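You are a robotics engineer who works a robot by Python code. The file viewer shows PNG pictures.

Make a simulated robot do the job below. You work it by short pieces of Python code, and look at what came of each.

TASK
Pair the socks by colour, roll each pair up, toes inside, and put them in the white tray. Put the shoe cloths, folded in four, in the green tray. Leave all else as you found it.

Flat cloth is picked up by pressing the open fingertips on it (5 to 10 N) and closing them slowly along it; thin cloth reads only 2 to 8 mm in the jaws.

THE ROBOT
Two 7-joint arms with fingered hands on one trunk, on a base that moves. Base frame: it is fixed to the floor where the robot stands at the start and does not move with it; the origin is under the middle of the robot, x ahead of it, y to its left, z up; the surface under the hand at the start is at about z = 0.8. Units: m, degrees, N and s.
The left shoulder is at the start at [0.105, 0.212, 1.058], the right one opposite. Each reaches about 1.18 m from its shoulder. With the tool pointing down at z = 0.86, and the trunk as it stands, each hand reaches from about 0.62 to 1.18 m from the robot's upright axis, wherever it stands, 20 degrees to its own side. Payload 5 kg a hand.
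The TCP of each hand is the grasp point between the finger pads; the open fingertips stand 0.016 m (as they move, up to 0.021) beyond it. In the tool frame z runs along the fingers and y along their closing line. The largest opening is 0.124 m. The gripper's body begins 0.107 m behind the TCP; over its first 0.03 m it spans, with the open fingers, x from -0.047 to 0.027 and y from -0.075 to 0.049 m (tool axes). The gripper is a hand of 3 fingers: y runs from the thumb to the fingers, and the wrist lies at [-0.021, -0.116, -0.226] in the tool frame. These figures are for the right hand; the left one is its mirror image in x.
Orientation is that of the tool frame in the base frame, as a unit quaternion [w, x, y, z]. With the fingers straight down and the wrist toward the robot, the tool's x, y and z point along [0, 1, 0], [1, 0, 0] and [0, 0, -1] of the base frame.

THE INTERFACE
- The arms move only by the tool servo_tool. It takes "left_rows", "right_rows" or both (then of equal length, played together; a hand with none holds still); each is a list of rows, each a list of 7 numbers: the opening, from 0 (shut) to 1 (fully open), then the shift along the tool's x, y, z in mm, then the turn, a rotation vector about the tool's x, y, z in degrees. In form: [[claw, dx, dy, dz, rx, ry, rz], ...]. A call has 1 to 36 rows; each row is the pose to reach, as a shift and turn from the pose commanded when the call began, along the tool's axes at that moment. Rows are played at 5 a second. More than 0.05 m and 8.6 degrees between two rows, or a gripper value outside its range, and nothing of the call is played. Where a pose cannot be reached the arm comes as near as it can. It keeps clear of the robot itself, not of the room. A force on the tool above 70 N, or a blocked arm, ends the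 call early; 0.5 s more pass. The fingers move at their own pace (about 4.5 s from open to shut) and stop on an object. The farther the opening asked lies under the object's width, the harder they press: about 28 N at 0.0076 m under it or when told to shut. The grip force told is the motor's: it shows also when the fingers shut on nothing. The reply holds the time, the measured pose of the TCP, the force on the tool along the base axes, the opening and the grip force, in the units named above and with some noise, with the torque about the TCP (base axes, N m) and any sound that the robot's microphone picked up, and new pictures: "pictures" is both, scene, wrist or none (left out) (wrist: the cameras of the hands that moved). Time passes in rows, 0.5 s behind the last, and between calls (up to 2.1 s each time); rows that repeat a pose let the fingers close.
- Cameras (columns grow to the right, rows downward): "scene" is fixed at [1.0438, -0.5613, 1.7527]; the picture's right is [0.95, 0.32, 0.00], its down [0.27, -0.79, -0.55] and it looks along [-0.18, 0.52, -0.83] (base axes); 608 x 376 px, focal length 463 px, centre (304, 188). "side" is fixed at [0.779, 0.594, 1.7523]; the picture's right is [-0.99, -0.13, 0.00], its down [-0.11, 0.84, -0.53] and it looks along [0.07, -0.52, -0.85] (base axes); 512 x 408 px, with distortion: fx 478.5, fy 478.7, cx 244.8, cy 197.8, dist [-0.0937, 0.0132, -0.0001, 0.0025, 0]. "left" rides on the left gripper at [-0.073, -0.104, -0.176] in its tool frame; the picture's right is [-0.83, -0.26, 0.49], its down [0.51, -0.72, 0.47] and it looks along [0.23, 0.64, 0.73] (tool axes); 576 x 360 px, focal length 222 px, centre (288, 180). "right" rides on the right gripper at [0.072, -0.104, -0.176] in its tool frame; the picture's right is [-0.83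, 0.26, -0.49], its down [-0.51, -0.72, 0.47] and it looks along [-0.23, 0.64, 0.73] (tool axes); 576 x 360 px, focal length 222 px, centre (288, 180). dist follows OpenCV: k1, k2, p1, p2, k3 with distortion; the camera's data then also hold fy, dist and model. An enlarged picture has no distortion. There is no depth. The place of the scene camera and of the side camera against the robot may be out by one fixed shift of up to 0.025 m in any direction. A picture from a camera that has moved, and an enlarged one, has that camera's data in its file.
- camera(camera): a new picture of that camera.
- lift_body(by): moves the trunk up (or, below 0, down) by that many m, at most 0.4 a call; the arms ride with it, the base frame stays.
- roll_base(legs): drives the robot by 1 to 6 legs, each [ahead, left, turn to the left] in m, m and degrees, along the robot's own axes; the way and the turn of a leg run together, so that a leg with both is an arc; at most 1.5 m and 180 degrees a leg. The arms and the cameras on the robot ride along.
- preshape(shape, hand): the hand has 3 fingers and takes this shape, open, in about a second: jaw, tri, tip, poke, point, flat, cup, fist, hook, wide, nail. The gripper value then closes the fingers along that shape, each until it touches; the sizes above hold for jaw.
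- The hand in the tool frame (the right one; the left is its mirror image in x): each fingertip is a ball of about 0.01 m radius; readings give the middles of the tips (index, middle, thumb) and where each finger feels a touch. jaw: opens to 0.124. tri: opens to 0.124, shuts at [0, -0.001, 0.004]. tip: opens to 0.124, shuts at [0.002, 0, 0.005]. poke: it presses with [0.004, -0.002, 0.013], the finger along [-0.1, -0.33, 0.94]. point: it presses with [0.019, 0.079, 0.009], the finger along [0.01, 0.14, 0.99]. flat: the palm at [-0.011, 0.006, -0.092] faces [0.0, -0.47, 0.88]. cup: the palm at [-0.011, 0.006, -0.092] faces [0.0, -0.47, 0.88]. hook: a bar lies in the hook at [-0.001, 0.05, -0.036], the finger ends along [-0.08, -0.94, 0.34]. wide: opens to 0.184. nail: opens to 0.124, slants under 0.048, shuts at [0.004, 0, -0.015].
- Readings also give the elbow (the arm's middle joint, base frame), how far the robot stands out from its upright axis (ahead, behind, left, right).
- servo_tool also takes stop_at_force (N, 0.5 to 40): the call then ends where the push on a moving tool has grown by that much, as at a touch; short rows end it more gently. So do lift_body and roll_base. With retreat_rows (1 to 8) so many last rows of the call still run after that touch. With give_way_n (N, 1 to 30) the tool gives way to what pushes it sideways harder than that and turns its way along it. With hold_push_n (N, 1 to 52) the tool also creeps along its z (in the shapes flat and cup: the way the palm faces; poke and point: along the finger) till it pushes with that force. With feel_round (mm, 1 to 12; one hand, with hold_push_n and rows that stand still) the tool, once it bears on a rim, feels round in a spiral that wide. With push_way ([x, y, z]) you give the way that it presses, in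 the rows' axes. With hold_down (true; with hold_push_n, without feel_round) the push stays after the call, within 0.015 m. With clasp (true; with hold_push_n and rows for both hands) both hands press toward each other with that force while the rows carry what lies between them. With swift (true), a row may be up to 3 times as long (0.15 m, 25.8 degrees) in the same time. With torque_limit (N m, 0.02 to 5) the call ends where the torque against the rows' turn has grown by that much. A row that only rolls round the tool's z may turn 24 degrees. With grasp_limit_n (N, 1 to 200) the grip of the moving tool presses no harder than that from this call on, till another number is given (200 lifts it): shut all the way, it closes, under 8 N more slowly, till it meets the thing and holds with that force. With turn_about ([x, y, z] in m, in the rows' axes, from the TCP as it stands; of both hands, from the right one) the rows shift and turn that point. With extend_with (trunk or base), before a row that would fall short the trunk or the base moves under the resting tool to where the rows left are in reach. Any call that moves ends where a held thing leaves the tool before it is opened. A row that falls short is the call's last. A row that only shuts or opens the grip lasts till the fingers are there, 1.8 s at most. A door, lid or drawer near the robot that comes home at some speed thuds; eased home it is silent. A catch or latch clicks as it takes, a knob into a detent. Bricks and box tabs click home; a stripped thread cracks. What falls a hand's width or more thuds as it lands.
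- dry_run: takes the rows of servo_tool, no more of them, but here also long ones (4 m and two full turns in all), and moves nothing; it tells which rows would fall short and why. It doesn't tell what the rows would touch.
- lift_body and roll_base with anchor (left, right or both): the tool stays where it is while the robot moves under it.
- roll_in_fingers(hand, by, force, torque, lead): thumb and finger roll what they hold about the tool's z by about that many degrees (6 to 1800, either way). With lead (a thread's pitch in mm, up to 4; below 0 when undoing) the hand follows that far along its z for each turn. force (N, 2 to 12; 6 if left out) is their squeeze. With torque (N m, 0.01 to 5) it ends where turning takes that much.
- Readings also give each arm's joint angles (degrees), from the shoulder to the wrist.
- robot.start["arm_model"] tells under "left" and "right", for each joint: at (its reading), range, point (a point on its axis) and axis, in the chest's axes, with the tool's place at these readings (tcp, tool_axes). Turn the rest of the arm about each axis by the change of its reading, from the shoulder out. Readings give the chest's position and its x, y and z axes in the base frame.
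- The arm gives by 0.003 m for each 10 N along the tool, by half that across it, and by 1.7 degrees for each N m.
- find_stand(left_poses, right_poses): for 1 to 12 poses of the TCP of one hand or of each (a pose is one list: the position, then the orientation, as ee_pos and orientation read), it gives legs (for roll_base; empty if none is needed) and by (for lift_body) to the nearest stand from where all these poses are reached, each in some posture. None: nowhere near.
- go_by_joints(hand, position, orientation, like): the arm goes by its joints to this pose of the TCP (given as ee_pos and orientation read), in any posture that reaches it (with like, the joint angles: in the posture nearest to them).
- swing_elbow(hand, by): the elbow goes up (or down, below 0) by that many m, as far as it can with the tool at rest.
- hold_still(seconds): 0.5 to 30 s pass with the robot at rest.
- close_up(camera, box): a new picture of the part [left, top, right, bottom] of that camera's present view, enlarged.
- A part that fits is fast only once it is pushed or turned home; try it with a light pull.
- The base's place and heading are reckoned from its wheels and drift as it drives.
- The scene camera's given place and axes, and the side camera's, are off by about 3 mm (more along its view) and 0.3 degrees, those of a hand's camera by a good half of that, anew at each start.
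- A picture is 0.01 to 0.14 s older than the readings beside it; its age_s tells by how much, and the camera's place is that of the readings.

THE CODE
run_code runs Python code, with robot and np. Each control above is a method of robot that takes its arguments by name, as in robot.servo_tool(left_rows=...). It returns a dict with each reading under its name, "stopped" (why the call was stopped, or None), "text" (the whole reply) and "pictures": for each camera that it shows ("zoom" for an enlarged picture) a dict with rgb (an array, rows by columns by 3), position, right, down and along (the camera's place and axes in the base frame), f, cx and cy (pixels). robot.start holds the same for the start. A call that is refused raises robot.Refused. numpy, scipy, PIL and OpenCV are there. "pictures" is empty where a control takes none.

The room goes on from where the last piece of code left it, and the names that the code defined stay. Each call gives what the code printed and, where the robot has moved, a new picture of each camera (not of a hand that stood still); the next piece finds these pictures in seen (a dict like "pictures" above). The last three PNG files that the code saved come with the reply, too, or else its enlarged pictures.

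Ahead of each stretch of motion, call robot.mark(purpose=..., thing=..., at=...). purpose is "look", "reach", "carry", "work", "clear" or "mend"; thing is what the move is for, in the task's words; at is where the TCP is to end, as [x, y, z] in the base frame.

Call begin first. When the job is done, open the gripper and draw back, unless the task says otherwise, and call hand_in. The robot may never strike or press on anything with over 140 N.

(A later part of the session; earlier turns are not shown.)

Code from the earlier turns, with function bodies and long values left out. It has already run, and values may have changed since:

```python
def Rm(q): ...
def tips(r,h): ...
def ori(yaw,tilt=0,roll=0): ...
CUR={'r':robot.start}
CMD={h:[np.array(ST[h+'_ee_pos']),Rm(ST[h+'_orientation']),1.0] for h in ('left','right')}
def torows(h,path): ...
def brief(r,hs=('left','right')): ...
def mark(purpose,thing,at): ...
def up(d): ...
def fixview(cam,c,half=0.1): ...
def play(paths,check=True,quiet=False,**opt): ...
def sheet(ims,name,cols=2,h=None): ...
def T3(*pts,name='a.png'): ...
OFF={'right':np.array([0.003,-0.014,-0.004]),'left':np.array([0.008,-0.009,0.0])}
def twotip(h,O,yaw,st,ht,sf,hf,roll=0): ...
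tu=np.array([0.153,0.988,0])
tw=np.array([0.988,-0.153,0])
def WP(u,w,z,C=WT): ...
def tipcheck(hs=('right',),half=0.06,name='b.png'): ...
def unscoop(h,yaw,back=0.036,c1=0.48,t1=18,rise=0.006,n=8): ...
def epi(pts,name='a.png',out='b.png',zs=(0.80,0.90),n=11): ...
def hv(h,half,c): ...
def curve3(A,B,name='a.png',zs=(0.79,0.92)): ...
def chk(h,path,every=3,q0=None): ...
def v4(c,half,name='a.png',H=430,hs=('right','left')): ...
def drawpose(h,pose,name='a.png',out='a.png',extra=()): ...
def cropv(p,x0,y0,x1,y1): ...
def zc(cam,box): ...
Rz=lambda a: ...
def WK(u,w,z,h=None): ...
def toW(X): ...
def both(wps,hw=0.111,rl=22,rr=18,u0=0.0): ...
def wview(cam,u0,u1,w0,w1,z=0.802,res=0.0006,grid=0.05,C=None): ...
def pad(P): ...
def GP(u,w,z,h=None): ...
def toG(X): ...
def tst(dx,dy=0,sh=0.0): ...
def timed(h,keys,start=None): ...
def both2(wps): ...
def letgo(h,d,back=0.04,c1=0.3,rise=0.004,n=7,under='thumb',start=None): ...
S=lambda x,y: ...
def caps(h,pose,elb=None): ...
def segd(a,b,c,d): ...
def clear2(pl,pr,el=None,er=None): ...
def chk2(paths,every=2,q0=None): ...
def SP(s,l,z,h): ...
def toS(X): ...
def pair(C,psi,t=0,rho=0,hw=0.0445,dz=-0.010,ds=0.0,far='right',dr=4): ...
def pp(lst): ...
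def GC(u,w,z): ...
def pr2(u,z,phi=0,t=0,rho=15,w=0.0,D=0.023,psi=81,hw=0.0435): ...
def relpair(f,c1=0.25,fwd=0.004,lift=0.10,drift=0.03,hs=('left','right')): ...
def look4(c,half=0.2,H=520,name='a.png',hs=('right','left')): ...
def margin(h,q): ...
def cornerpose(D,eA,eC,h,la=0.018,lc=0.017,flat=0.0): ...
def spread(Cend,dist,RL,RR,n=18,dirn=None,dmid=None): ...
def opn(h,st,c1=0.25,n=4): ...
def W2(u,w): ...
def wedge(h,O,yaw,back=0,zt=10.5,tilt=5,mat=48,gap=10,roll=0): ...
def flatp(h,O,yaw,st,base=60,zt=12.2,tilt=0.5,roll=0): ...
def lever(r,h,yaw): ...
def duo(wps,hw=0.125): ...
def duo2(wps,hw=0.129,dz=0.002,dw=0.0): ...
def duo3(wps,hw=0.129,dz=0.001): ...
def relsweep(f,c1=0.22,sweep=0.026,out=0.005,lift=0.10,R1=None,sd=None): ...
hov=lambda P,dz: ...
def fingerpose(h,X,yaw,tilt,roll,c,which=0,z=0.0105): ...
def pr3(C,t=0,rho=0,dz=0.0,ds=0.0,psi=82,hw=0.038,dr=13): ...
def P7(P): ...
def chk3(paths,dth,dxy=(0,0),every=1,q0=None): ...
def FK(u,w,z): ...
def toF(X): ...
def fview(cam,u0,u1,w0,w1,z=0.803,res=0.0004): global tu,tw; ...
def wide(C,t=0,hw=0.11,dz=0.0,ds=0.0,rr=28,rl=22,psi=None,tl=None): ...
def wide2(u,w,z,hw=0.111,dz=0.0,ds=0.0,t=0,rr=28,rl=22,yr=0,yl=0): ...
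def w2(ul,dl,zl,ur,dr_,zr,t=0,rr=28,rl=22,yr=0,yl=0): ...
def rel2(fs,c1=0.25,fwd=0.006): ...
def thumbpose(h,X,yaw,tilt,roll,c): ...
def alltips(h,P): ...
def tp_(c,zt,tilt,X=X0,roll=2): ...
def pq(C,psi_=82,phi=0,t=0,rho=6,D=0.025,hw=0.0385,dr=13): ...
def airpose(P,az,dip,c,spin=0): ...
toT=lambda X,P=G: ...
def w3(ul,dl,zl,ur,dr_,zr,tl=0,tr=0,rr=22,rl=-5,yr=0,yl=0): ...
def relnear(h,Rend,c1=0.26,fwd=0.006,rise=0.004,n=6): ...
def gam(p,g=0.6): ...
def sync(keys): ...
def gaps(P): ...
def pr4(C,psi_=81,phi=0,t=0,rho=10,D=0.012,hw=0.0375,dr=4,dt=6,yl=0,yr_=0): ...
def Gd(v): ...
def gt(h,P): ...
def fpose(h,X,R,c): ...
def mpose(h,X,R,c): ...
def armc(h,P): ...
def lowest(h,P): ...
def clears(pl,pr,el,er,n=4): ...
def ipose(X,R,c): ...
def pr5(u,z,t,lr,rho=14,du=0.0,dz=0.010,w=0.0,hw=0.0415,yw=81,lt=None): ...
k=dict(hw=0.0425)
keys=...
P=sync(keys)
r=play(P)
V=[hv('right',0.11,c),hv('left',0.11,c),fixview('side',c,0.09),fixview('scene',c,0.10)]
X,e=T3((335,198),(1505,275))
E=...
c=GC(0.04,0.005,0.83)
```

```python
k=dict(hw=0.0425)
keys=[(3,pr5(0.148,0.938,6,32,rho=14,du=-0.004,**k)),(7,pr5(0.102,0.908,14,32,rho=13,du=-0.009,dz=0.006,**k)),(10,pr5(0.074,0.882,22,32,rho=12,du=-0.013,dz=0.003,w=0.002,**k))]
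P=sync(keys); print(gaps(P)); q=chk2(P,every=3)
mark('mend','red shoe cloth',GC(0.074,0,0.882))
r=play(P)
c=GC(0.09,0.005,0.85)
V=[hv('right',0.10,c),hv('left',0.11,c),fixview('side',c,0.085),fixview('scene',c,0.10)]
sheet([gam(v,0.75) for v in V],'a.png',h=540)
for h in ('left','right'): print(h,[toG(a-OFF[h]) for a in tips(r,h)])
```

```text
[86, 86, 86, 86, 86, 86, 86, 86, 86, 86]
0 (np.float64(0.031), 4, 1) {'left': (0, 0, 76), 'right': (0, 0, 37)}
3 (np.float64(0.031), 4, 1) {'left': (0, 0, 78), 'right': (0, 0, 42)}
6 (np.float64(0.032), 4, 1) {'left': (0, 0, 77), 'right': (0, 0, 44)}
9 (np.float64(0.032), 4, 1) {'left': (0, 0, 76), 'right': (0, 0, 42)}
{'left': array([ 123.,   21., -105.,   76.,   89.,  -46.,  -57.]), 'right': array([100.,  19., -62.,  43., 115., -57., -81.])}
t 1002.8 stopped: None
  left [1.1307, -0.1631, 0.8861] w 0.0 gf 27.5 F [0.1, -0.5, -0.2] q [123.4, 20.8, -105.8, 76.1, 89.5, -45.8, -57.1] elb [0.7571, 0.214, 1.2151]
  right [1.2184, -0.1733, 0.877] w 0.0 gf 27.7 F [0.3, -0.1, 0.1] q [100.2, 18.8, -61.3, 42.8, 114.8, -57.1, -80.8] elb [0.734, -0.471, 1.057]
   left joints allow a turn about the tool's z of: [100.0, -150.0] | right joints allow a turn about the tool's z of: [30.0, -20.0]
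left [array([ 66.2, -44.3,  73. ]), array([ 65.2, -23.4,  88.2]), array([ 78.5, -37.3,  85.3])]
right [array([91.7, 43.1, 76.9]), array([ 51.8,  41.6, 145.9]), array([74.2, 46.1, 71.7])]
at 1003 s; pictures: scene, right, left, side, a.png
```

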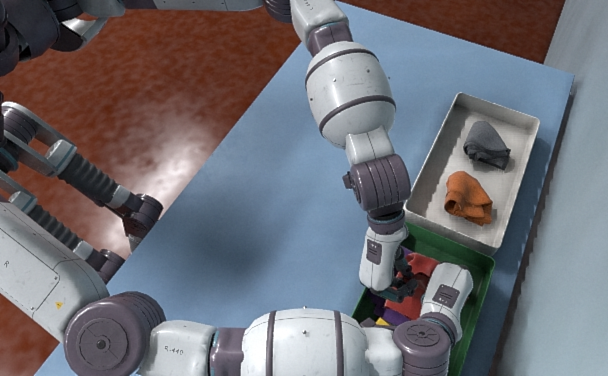

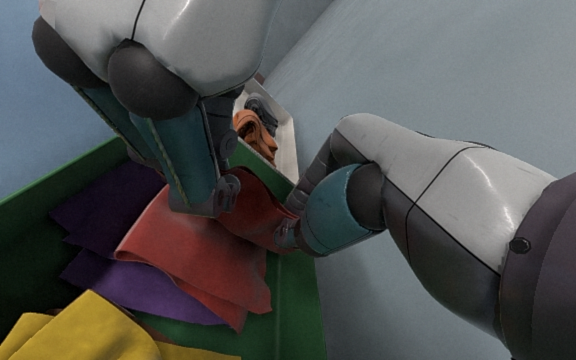

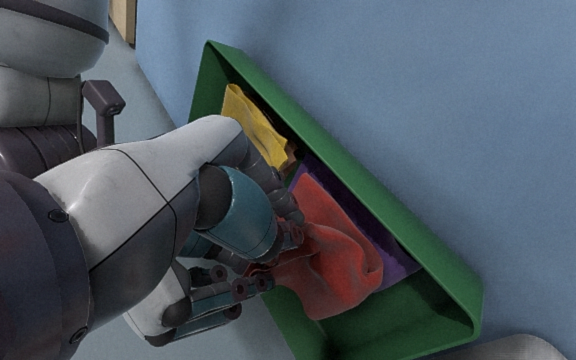

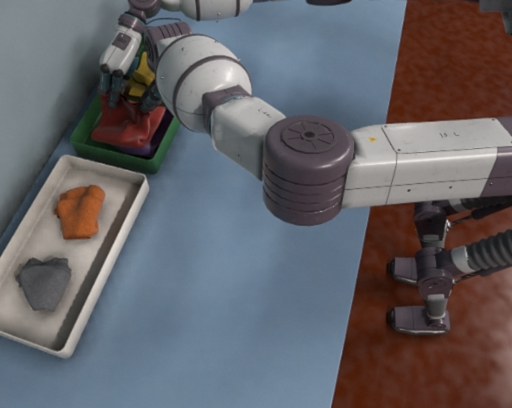

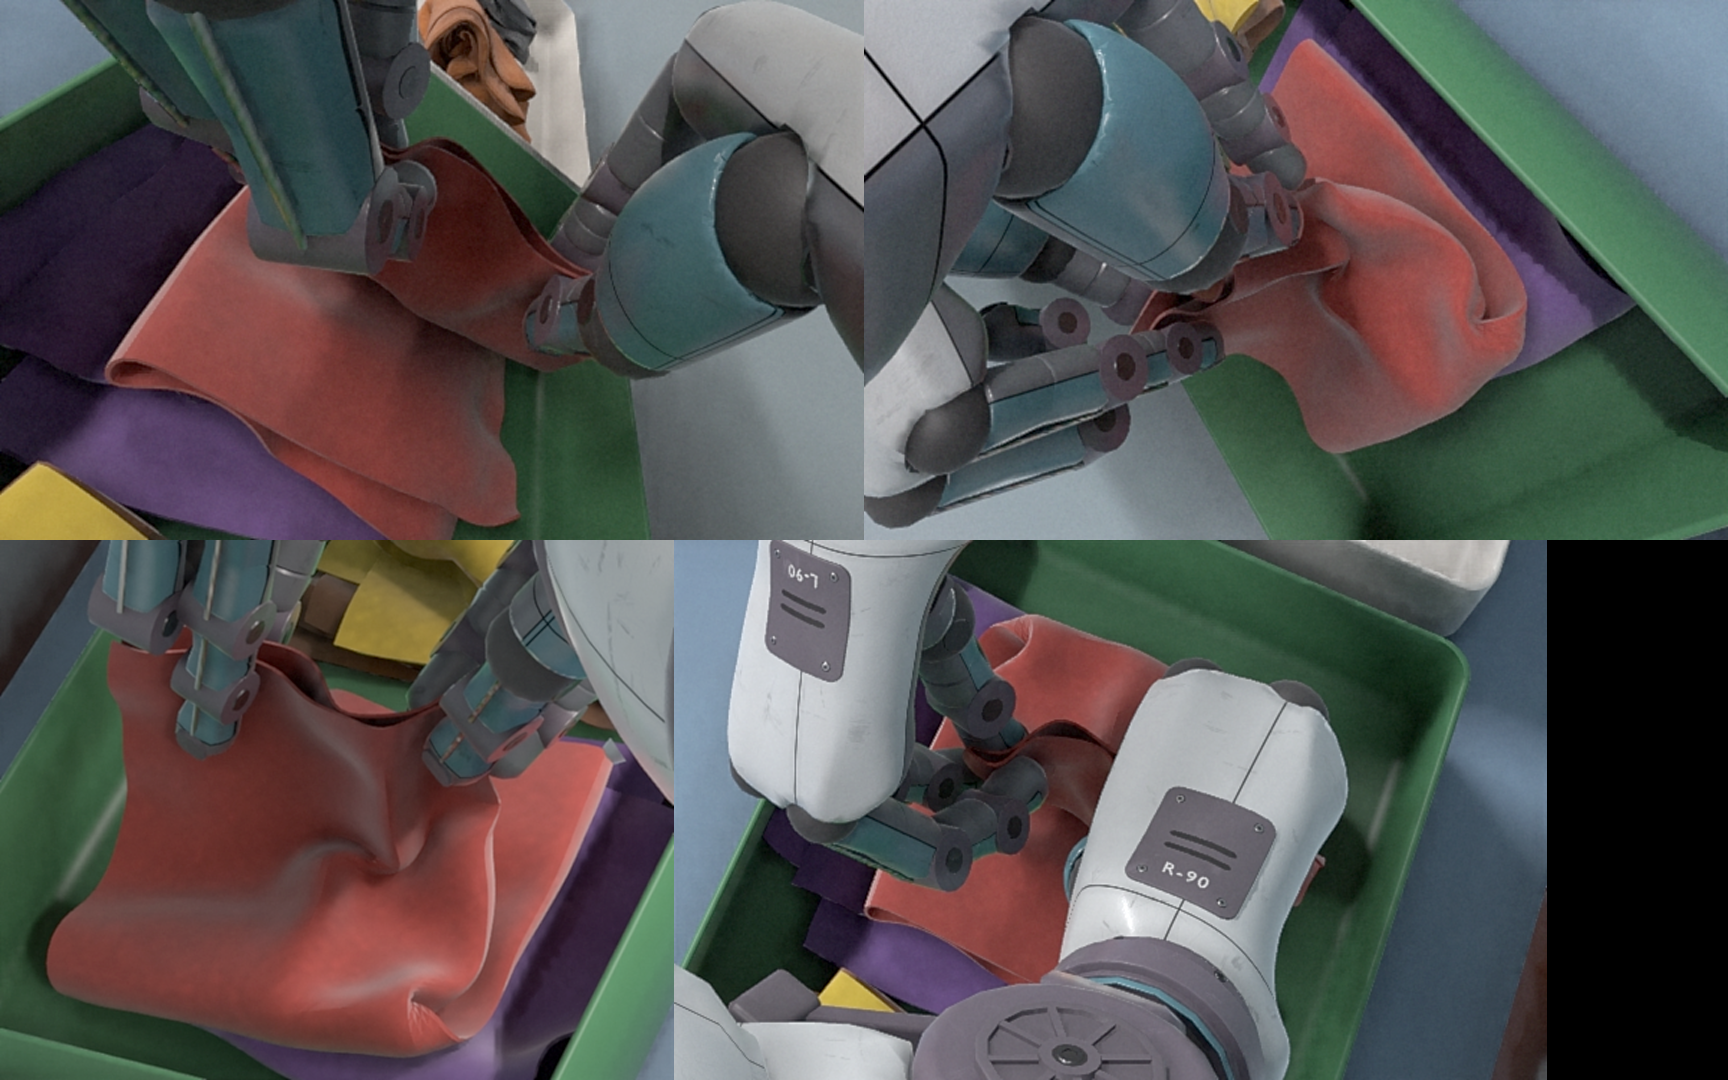

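```python
for nm,pts in [('far loop',((1330,450),(52,975))),('near loop',((1522,340),(478,1035))),('near dimple',((1478,325),(413,997))),('free tube',((108,372),(866,910))),('kink mid',((1347,265),(397,868))),('tube kink',((1312,180),(497,800)))]:
    X,e=T3(*pts); print(nm,toG(X),np.round(e[0],4))
E=curve3([(492,850),(495,900),(490,960)],[(1312,180),(1360,188),(1410,210),(1455,245),(1480,285)],zs=(0.81,0.90)); print('tube upper',[toG(x).round().tolist() for x in E])
E=curve3([(110,652),(112,710),(125,790),(108,860),(70,915)],[(1135,325),(1180,345),(1230,355),(1280,372),(1300,410),(1315,440)],zs=(0.81,0.93)); print('far edge',[toG(x).round().tolist() for x in E])
E=curve3([(430,140),(470,160),(510,200),(560,260)],[(440,705),(400,716),(360,716),(325,690),(305,655),(270,645)],zs=(0.85,0.94)); print('end edge',[toG(x).round().tolist() for x in E])
```

```text
far loop [156.3  85.6  21.6] 0.0035
near loop [154.6 -65.2  45.4] 0.0061
near dimple [144.3 -41.4  37. ] 0.0004
free tube [ 23.3 -60.5  21.8] 0.0005
kink mid [102.7 -19.3  47.4] 0.0016
tube kink [ 75.7 -44.9  60.8] 0.0027
(492, 850) [([1.131, -0.156, 0.846], 0.2)]
(495, 900) [([1.127, -0.139, 0.842], 0.3)]
(490, 960) [([1.119, -0.107, 0.852], 7.9)]
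tube upper [[88.0, -47.0, 46.0], [104.0, -54.0, 42.0], [134.0, -67.0, 52.0]]
(110, 652) [([1.266, -0.201, 0.872], 0.5)]
(112, 710) [([1.263, -0.184, 0.862], 0.8)]
(125, 790) [([1.257, -0.164, 0.847], 0.7)]
(108, 860) [([1.263, -0.149, 0.828], 0.4)]
(70, 915) [([1.266, -0.122, 0.832], 0.3)]
far edge [[64.0, 93.0, 72.0], [80.0, 88.0, 62.0], [99.0, 78.0, 47.0], [115.0, 82.0, 28.0], [142.0, 81.0, 32.0]]
(430, 140) [([1.144, -0.168, 0.899], 1.2)]
(470, 160) [([1.16, -0.163, 0.898], 1.4)]
(510, 200) [([1.178, -0.169, 0.898], 0.9)]
(560, 260) [([1.197, -0.185, 0.899], 1.3)]
end edge [[78.0, -32.0, 100.0], [86.0, -17.0, 98.0], [82.0, 1.0, 98.0], [69.0, 23.0, 99.0]]
at 1003 s; pictures: none, as the robot has not moved
```

```python
V=look4(GC(0.09,0.0,0.85),half=0.2,H=480,name='a.png')
sheet(V[:2],'a.png',h=640); sheet(V[2:],'b.png',h=600)
brief(CUR['r'])
for h in CMD: print(h,toG(CMD[h][0]-OFF[h]))
```

```text
t 1002.8 stopped: None
  left [1.1307, -0.1631, 0.8861] w 0.0 gf 27.5 F [0.1, -0.5, -0.2] q [123.4, 20.8, -105.8, 76.1, 89.5, -45.8, -57.1] elb [0.7571, 0.214, 1.2151]
  right [1.2184, -0.1733, 0.877] w 0.0 gf 27.7 F [0.3, -0.1, 0.1] q [100.2, 18.8, -61.3, 42.8, 114.8, -57.1, -80.8] elb [0.734, -0.471, 1.057]
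   left joints allow a turn about the tool's z of: [100.0, -150.0] | right joints allow a turn about the tool's z of: [30.0, -20.0]
left [ 68.5 -40.3  83.1]
right [81.4 44.4 80. ]
at 1003 s; pictures: a.png, b.png
```

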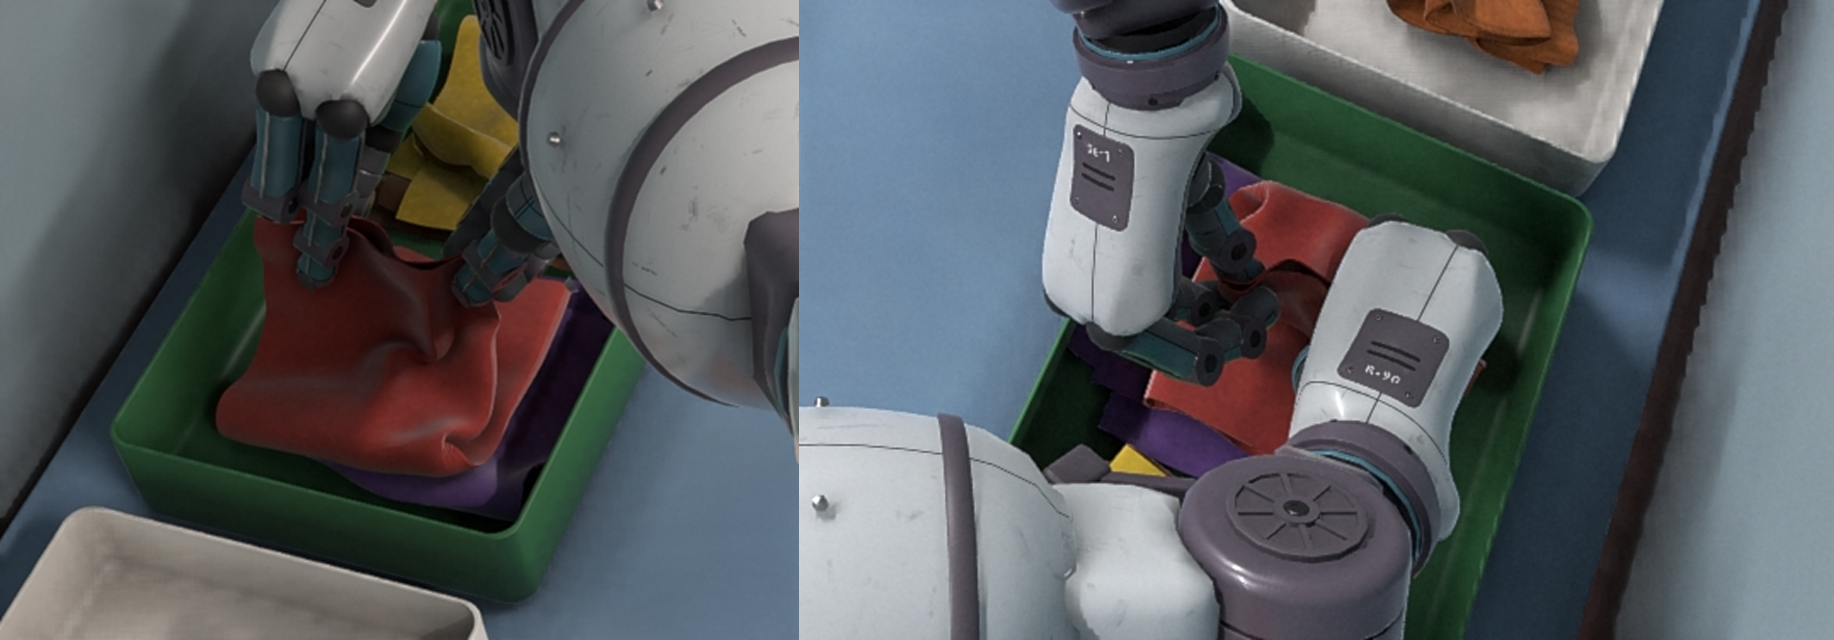

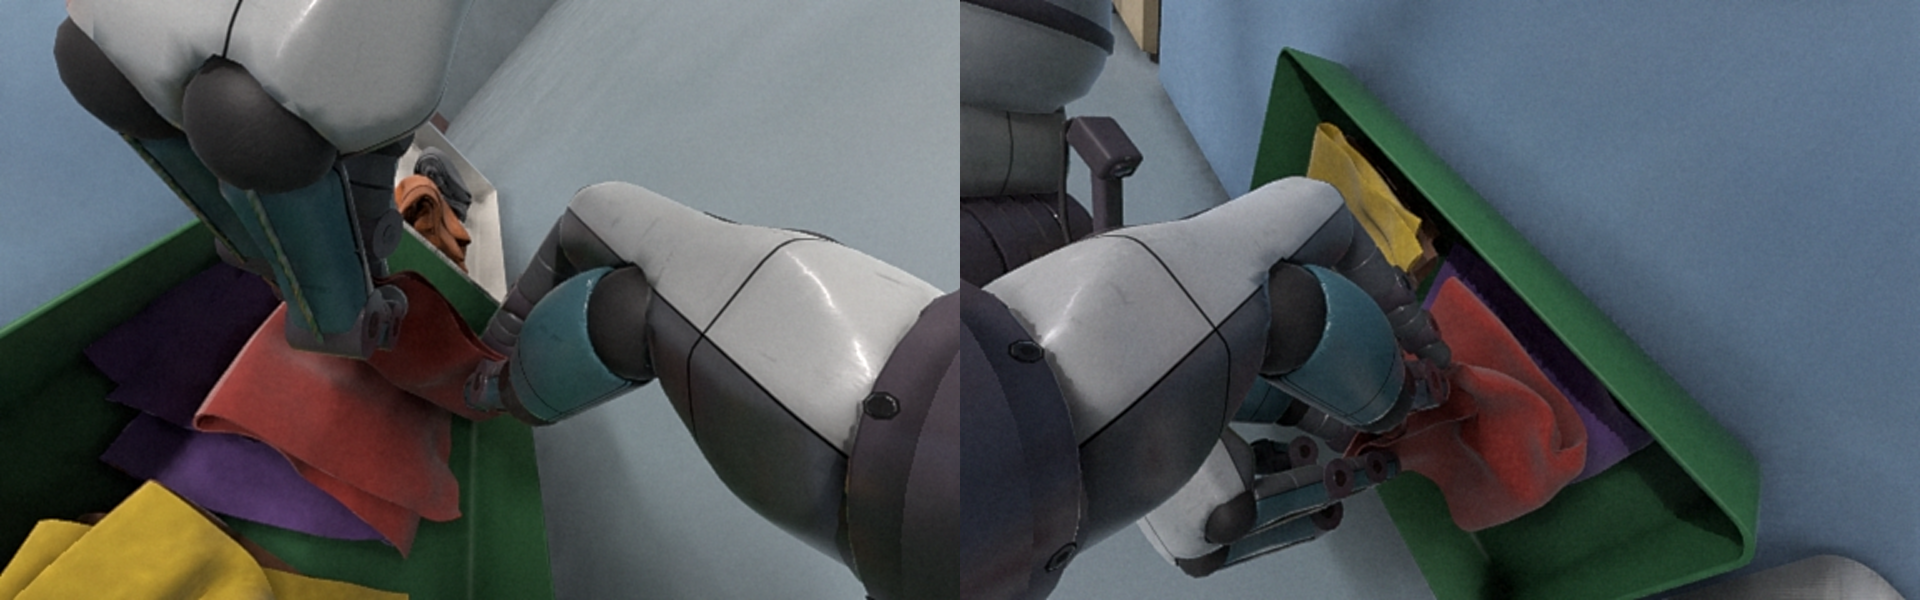

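```python
K=[(0.9,pr5(0.064,0.875,25,27,rho=12,du=-0.013,dz=0.003,w=-0.002,hw=0.045)),(1.8,pr5(0.055,0.866,28,22,rho=12,du=-0.013,dz=0.002,w=-0.005,hw=0.0465))]
P=sync(K); print({h:len(p) for h,p in P.items()})
chk2(P)
print(robot.dry_run(**{h+'_rows':torows(h,p) for h,p in P.items()})['text'][:600])
```

```text
{'left': 1, 'right': 1}
0 (np.float64(0.036), 4, 1) {'left': (0, 0, 72), 'right': (0, 0, 42)}
{'left': array([ 124.,   17., -107.,   72.,   92.,  -52.,  -55.]), 'right': array([ 98.,  20., -59.,  43., 117., -58., -84.])}
every row is in reach
left fingertips at the last pose, as now bent (base frame): [[1.117, -0.175, 0.868], [1.139, -0.179, 0.882], [1.126, -0.165, 0.881]]
right fingertips at the last pose, as now bent (base frame): [[1.215, -0.175, 0.867], [1.208, -0.217, 0.934], [1.216, -0.193, 0.861]]
at 1003 s; pictures: scene, side
```

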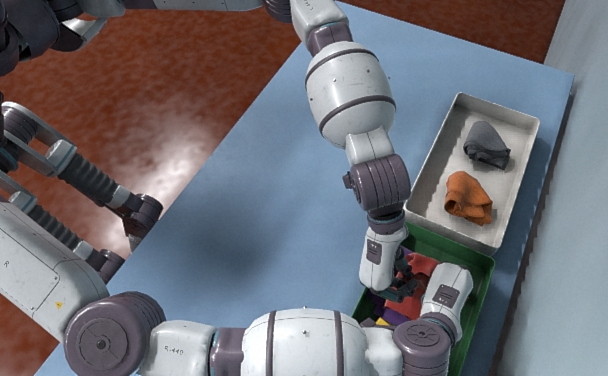

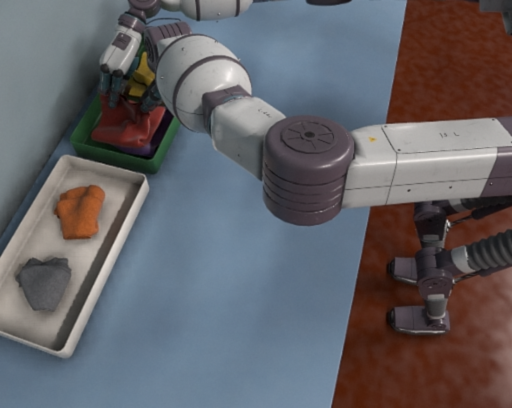

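```python
K=[(4,pr5(0.064,0.875,25,27,rho=12,du=-0.013,dz=0.003,w=-0.002,hw=0.045)),(8,pr5(0.055,0.866,28,22,rho=12,du=-0.013,dz=0.002,w=-0.005,hw=0.0465))]
P=sync(K)
chk2(P)
for h in P: print(h,lowest(h,P[h][-1]))
mark('work','red shoe cloth',P['right'][-1][0])
r=play(P)
V=look4(GC(0.09,0.0,0.85),half=0.2,H=480,name='a.png')
sheet(V[:2],'a.png',h=640); sheet(V[2:],'b.png',h=600)
```

```text
0 (np.float64(0.032), 4, 1) {'left': (0, 0, 75), 'right': (0, 0, 42)}
2 (np.float64(0.035), 4, 1) {'left': (0, 0, 73), 'right': (0, 0, 42)}
4 (np.float64(0.037), 4, 1) {'left': (0, 0, 71), 'right': (0, 0, 42)}
6 (np.float64(0.035), 6, 6) {'left': (0, 0, 69), 'right': (0, 0, 42)}
7 (np.float64(0.033), 6, 6) {'left': (0, 0, 68), 'right': (0, 0, 42)}
{'left': array([ 124.,   13., -107.,   69.,   94.,  -56.,  -55.]), 'right': array([ 96.,  20., -57.,  43., 119., -58., -87.])}
left 22
right 41
t 1005.0 stopped: None
  left [1.1166, -0.1827, 0.8696] w 0.0 gf 27.9 F [0.3, -0.5, -0.5] q [123.3, 13.6, -106.6, 68.5, 93.4, -56.5, -55.0] elb [0.7701, 0.1549, 1.214]
  right [1.2128, -0.1929, 0.8615] w 0.0 gf 28.0 F [0.4, -0.2, 0.0] q [96.3, 20.1, -56.2, 42.6, 118.6, -58.0, -86.4] elb [0.721, -0.4831, 1.031]
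   left joints allow a turn about the tool's z of: [90.0, -130.0] | right joints allow a turn about the tool's z of: [40.0, -20.0]
at 1005 s; pictures: scene, right, left, side, a.png, b.png
```

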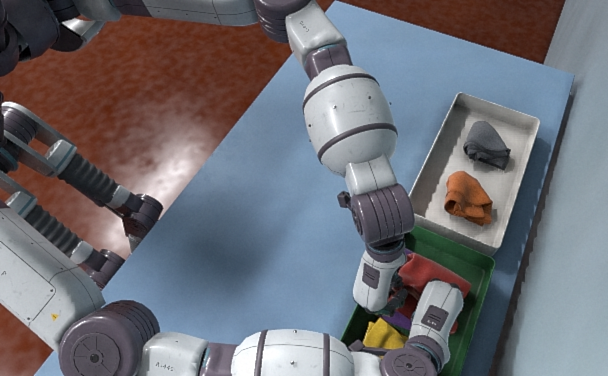

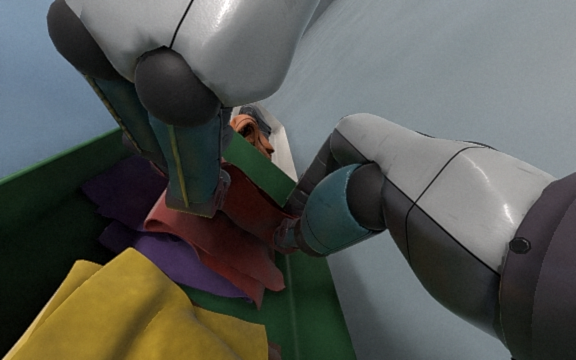

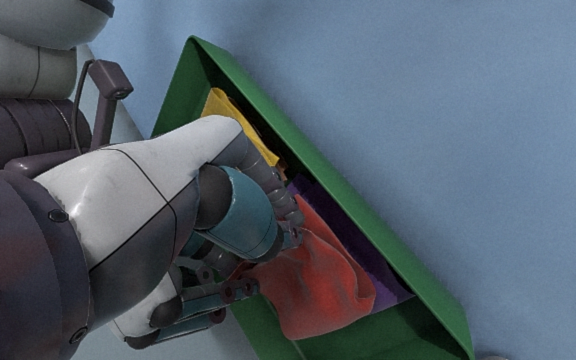

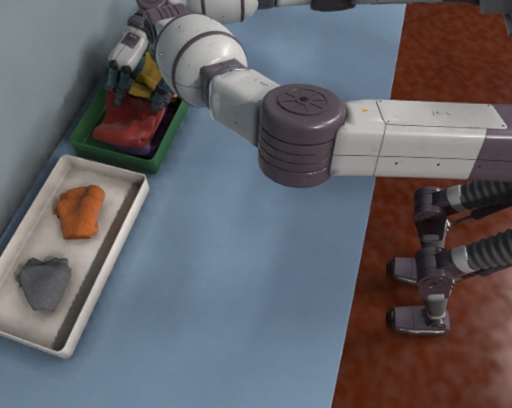

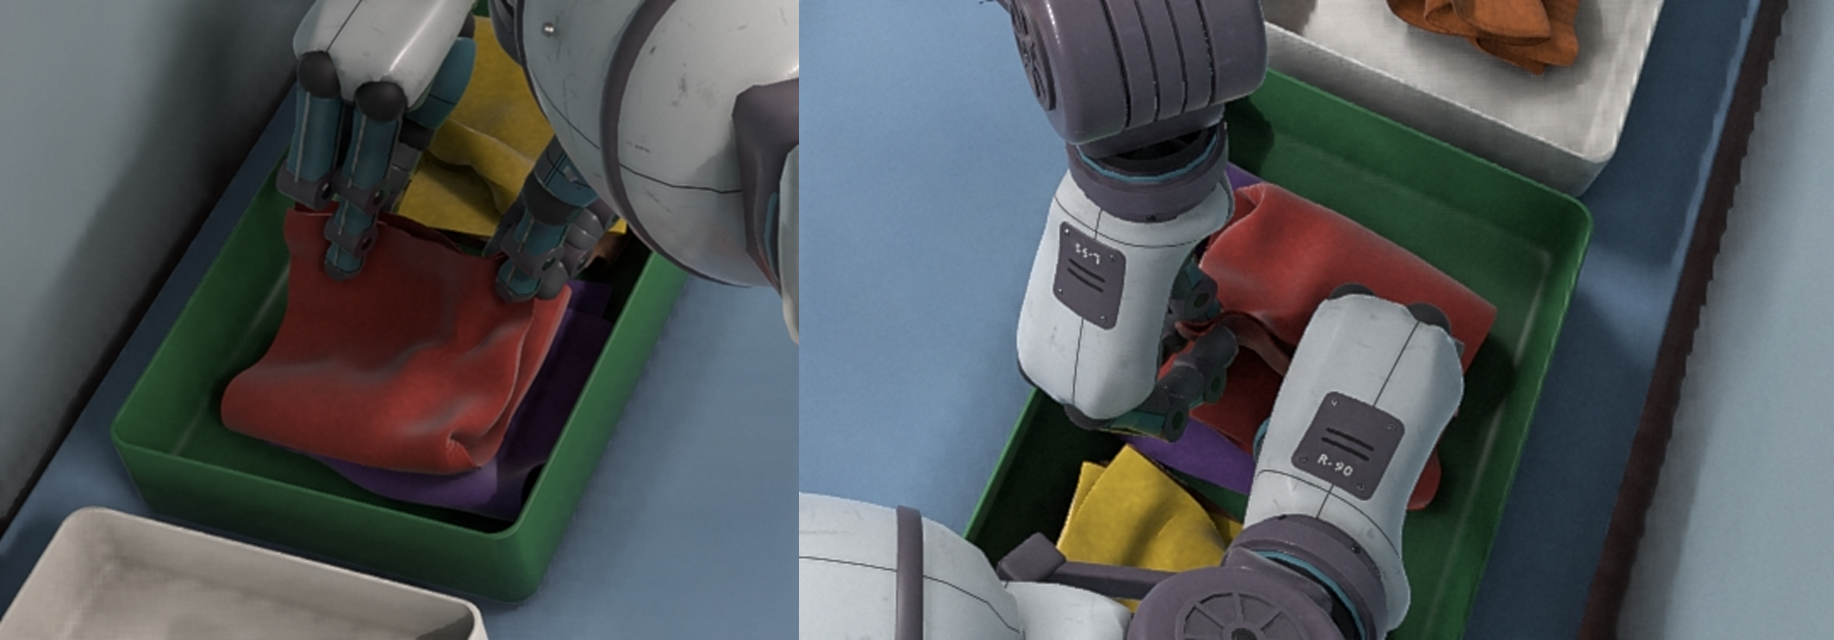

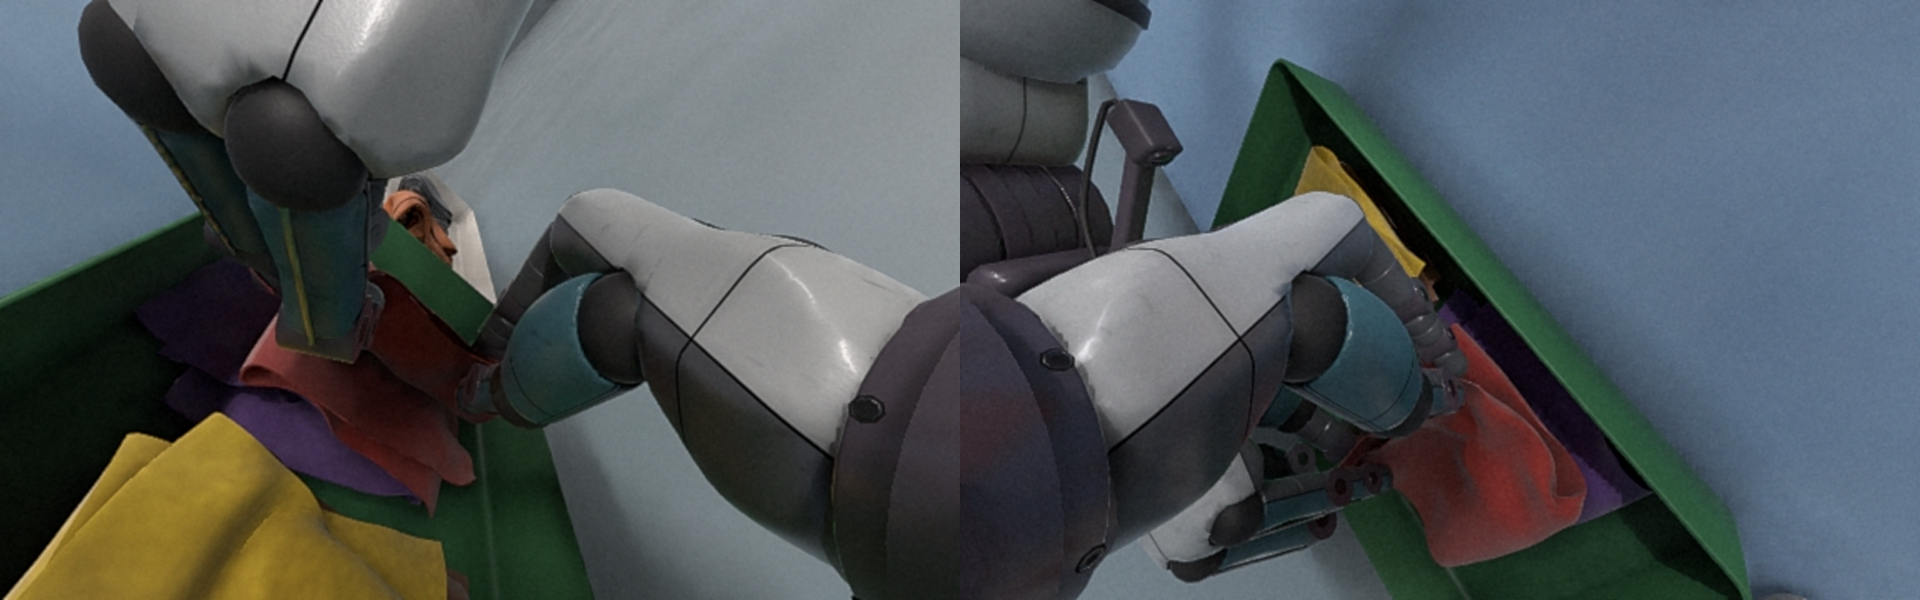

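```python
K=[(4,pr5(0.051,0.858,30,20,rho=12,du=-0.013,dz=0.003,w=-0.005,hw=0.0465))]
P0=sync(K)
sv={h:list(CMD[h]) for h in CMD}
for h in P0: CMD[h]=list(P0[h][-1])
Rl=relpair(-tu,c1=0.27,fwd=0.004,lift=0.11,drift=0.036)
for h in sv: CMD[h]=sv[h]
for h,dw in (('right',0.02),('left',0.04)):
    n=len(Rl[h]); z0=Rl[h][4][0][2]; z1=Rl[h][-1][0][2]
    Rl[h]=[(p-tw*dw*max(0,(p[2]-z0-0.02)/(z1-z0-0.02))**1.3*(i>4),R,c) for i,(p,R,c) in enumerate(Rl[h])]
P={h:P0[h]+Rl[h] for h in P0}
chk2(P)
for h in P:
    print(h,[lowest(h,x) for x in P[h]]); print([toG(x[0]-OFF[h]).round().tolist() for x in P[h]])
print(robot.dry_run(**{h+'_rows':torows(h,p) for h,p in P.items()})['text'][:600])
```

```text
0 (np.float64(0.032), 6, 6) {'left': (0, 0, 67), 'right': (0, 0, 42)}
2 (np.float64(0.03), 6, 6) {'left': (0, 0, 66), 'right': (0, 0, 41)}
4 (np.float64(0.029), 6, 6) {'left': (0, 0, 65), 'right': (0, 0, 41)}
6 (np.float64(0.029), 6, 6) {'left': (0, 0, 65), 'right': (0, 0, 42)}
8 (np.float64(0.029), 6, 6) {'left': (0, 0, 65), 'right': (0, 0, 42)}
10 (np.float64(0.029), 6, 6) {'left': (0, 0, 64), 'right': (0, 0, 44)}
12 (np.float64(0.036), 6, 6) {'left': (0, 0, 68), 'right': (0, 0, 50)}
14 (np.float64(0.04), 6, 8) {'left': (0, 0, 72), 'right': (0, 0, 56)}
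15 (np.float64(0.041), 6, 8) {'left': (0, 0, 73), 'right': (0, 0, 56)}
{'left': array([ 131.,   11., -105.,   74.,   96.,  -65.,  -47.]), 'right': array([ 98.,  30., -55.,  57., 120., -60., -77.])}
left [21, 20, 18, 18, 17, 17, 17, 17, 17, 19, 27, 39, 46, 60, 75, 81]
[[47.0, -51.0, 66.0], [46.0, -51.0, 63.0], [45.0, -51.0, 61.0], [44.0, -52.0, 60.0], [41.0, -52.0, 60.0], [37.0, -52.0, 60.0], [33.0, -52.0, 61.0], [29.0, -52.0, 61.0], [25.0, -52.0, 62.0], [21.0, -52.0, 67.0], [10.0, -52.0, 80.0], [2.0, -56.0, 101.0], [-5.0, -66.0, 123.0], [-9.0, -78.0, 147.0], [-10.0, -88.0, 166.0], [-11.0, -92.0, 172.0]]
right [41, 39, 36, 35, 33, 32, 31, 30, 30, 34, 46, 61, 74, 92, 109, 115]
[[61.0, 42.0, 63.0], [59.0, 42.0, 60.0], [58.0, 42.0, 58.0], [58.0, 42.0, 56.0], [54.0, 42.0, 57.0], [50.0, 42.0, 57.0], [46.0, 42.0, 58.0], [42.0, 42.0, 58.0], [38.0, 42.0, 60.0], [34.0, 42.0, 64.0], [23.0, 42.0, 77.0], [14.0, 39.0, 98.0], [8.0, 34.0, 120.0], [4.0, 28.0, 144.0], [2.0, 23.0, 163.0], [2.0, 22.0, 170.0]]
every row is in reach
left fingertips at the last pose, as now bent (base frame): [[1.063, -0.233, 0.966], [1.085, -0.236, 0.978], [1.072, -0.223, 0.979]]
right fingertips at the last pose, as now bent (base frame): [[1.183, -0.238, 0.965], [1.176, -0.285, 1.028], [1.185, -0.255, 0.958]]
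at 1005 s; pictures: scene, side
```

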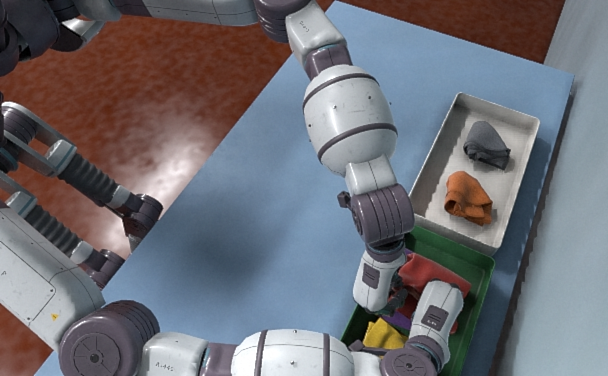

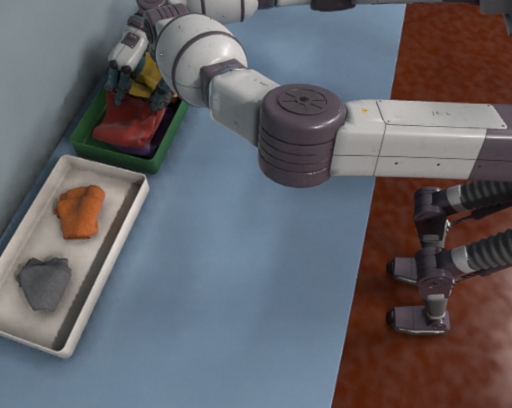

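```python
for h in P:
    for i in (3,8,10,11):
        L=[]
        for a,b,rr in caps(h,P[h][i]):
            for q in (a,b):
                g=toG(q)
                if g[2]-rr*1000<75: L.append((int(g[0]),int(g[1]),int(g[2]-rr*1000)))
        print(h,i,sorted(set(L)))
```

```text
left 3 [(-14, -50, 71), (-8, -81, 61), (-8, -81, 65), (34, -34, 42), (39, -57, 35), (55, -50, 48)]
left 8 [(-44, -50, 68), (-44, -50, 72), (-38, -81, 58), (-38, -81, 62), (1, -34, 37), (5, -57, 30), (50, -50, 59)]
left 10 [(-15, -34, 54), (-11, -57, 47)]
left 11 [(-19, -62, 68)]
right 3 [(8, 32, 55), (8, 32, 66), (50, 42, 34), (67, 58, 48), (69, 34, 44)]
right 8 [(-19, 31, 52), (-19, 31, 63), (16, 42, 29), (62, 58, 59), (65, 34, 55)]
right 10 [(-35, 31, 70), (0, 42, 46), (50, 34, 73)]
right 11 [(-8, 39, 67)]
at 1005 s; pictures: none, as the robot has not moved
```

```python
add=[0.001,0.002,0.003,0.003,0.004,0.005,0.006,0.008,0.010,0.011,0.009,0.006,0.003,0,0,0]
P['left']=[(p+up(a),R,c) for (p,R,c),a in zip(P['left'],add)]
chk2(P,every=4)
mark('work','red shoe cloth',P['right'][3][0])
P1={h:P[h][:9] for h in P}; P2={h:P[h][9:] for h in P}
mark('clear','red shoe cloth',P['right'][-1][0])
r=play(P)
V=look4(GC(0.06,0.0,0.84),half=0.22,H=480,name='a.png')
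sheet(V[:2],'a.png',h=640); sheet(V[2:],'b.png',h=600)
```

```text
0 (np.float64(0.032), 6, 6) {'left': (0, 0, 68), 'right': (0, 0, 42)}
4 (np.float64(0.028), 6, 6) {'left': (0, 0, 65), 'right': (0, 0, 41)}
8 (np.float64(0.028), 6, 6) {'left': (0, 0, 65), 'right': (0, 0, 42)}
12 (np.float64(0.035), 6, 6) {'left': (0, 0, 68), 'right': (0, 0, 50)}
15 (np.float64(0.041), 6, 8) {'left': (0, 0, 73), 'right': (0, 0, 56)}
{'left': array([ 131.,   11., -105.,   74.,   96.,  -65.,  -47.]), 'right': array([ 98.,  30., -55.,  57., 120., -60., -77.])}
t 1008.7 stopped: None
  left [1.0683, -0.2327, 0.9758] w 0.0366 gf 0.1 F [0.2, -0.6, -0.2] q [131.5, 10.8, -105.2, 73.7, 96.7, -64.5, -47.1] elb [0.766, 0.132, 1.2849]
  right [1.1834, -0.2485, 0.967] w 0.035 gf 0.1 F [0.3, -0.1, 0.2] q [98.7, 30.7, -56.5, 57.1, 120.7, -58.8, -76.9] elb [0.697, -0.5651, 1.0631]
   left joints allow a turn about the tool's z of: [100.0, -130.0] | right joints allow a turn about the tool's z of: [40.0, -50.0]
at 1009 s; pictures: scene, right, left, side, a.png, b.png
```

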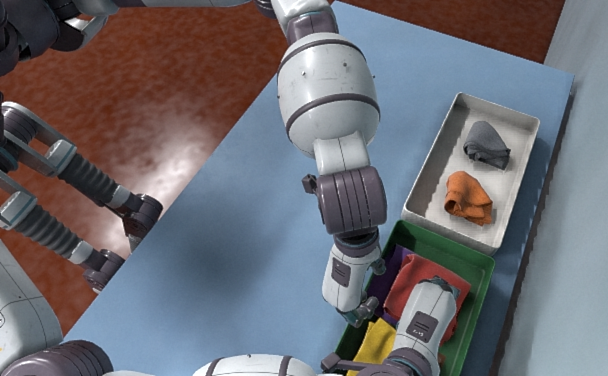

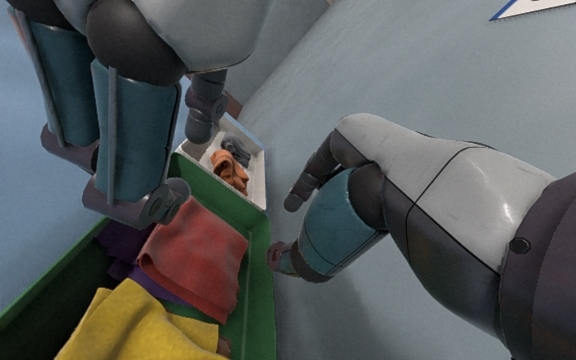

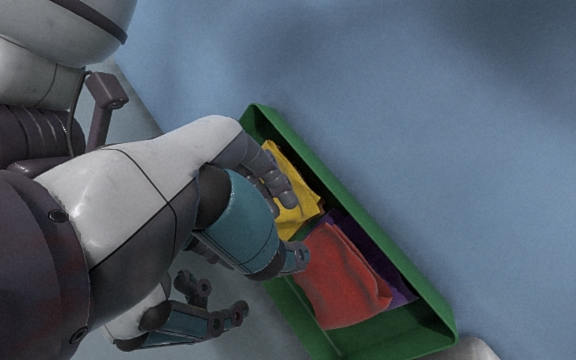

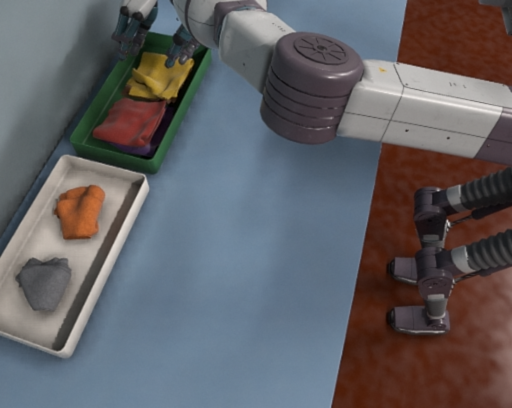

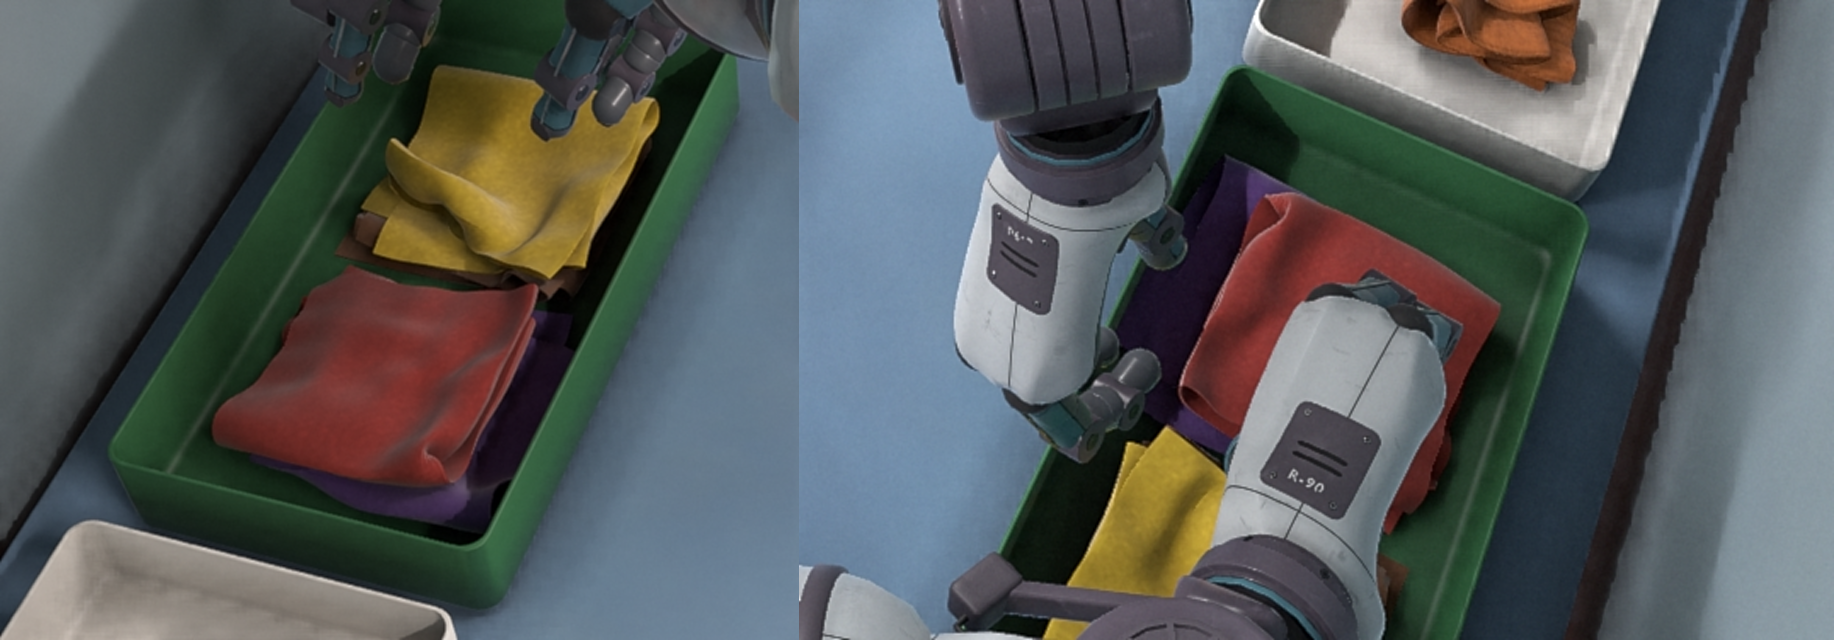

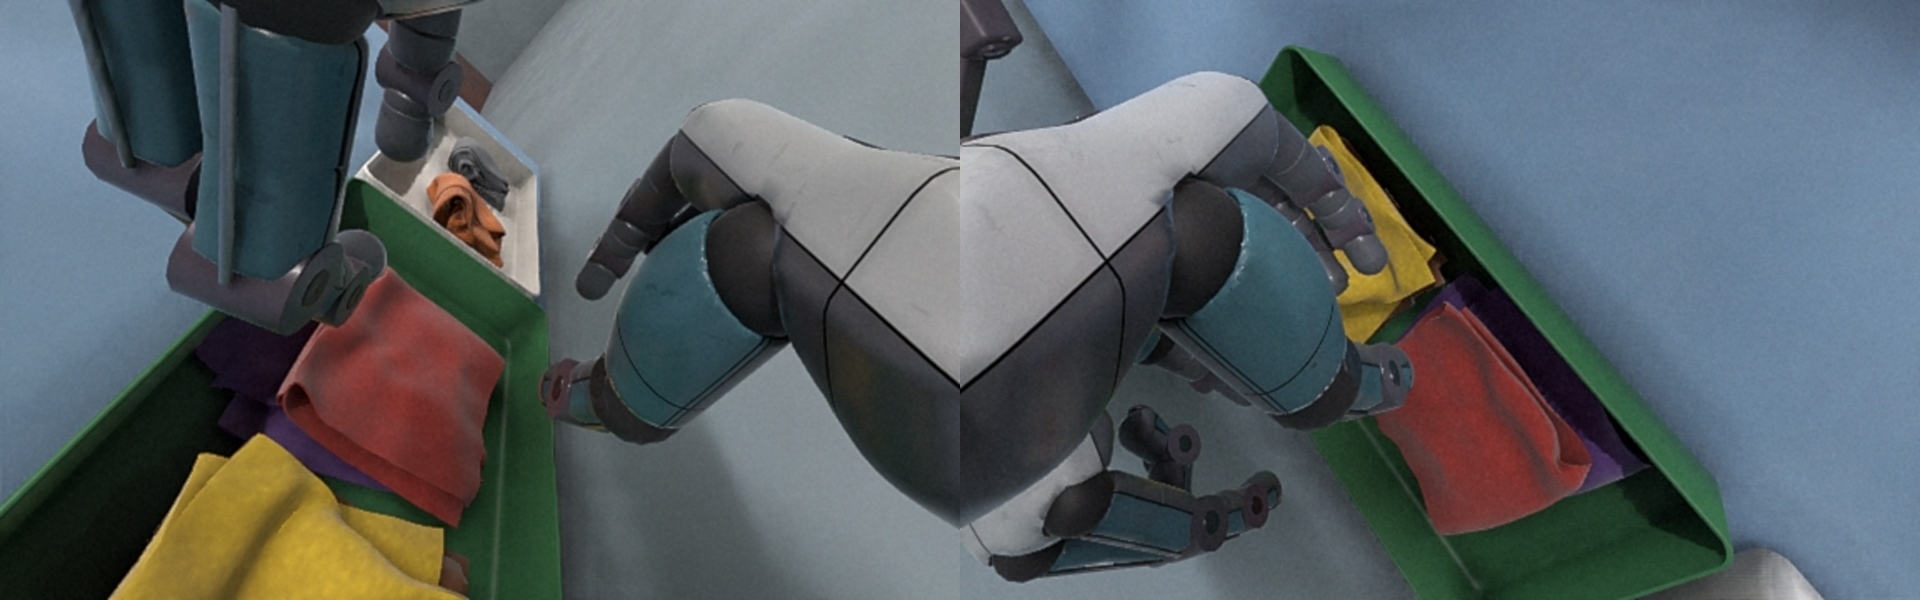

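```python
c=GC(-0.06,0.01,0.84)
Vs=fixview('side',c,0.10); Vr=hv('right',0.13,c); Vl=hv('left',0.13,c); Vc=fixview('scene',GC(-0.03,0.0,0.84),0.10)
sheet([Vs,Vc],'a.png',h=700); sheet([Vr,Vl],'b.png',h=600)
```

```text
at 1009 s; pictures: b.png
```

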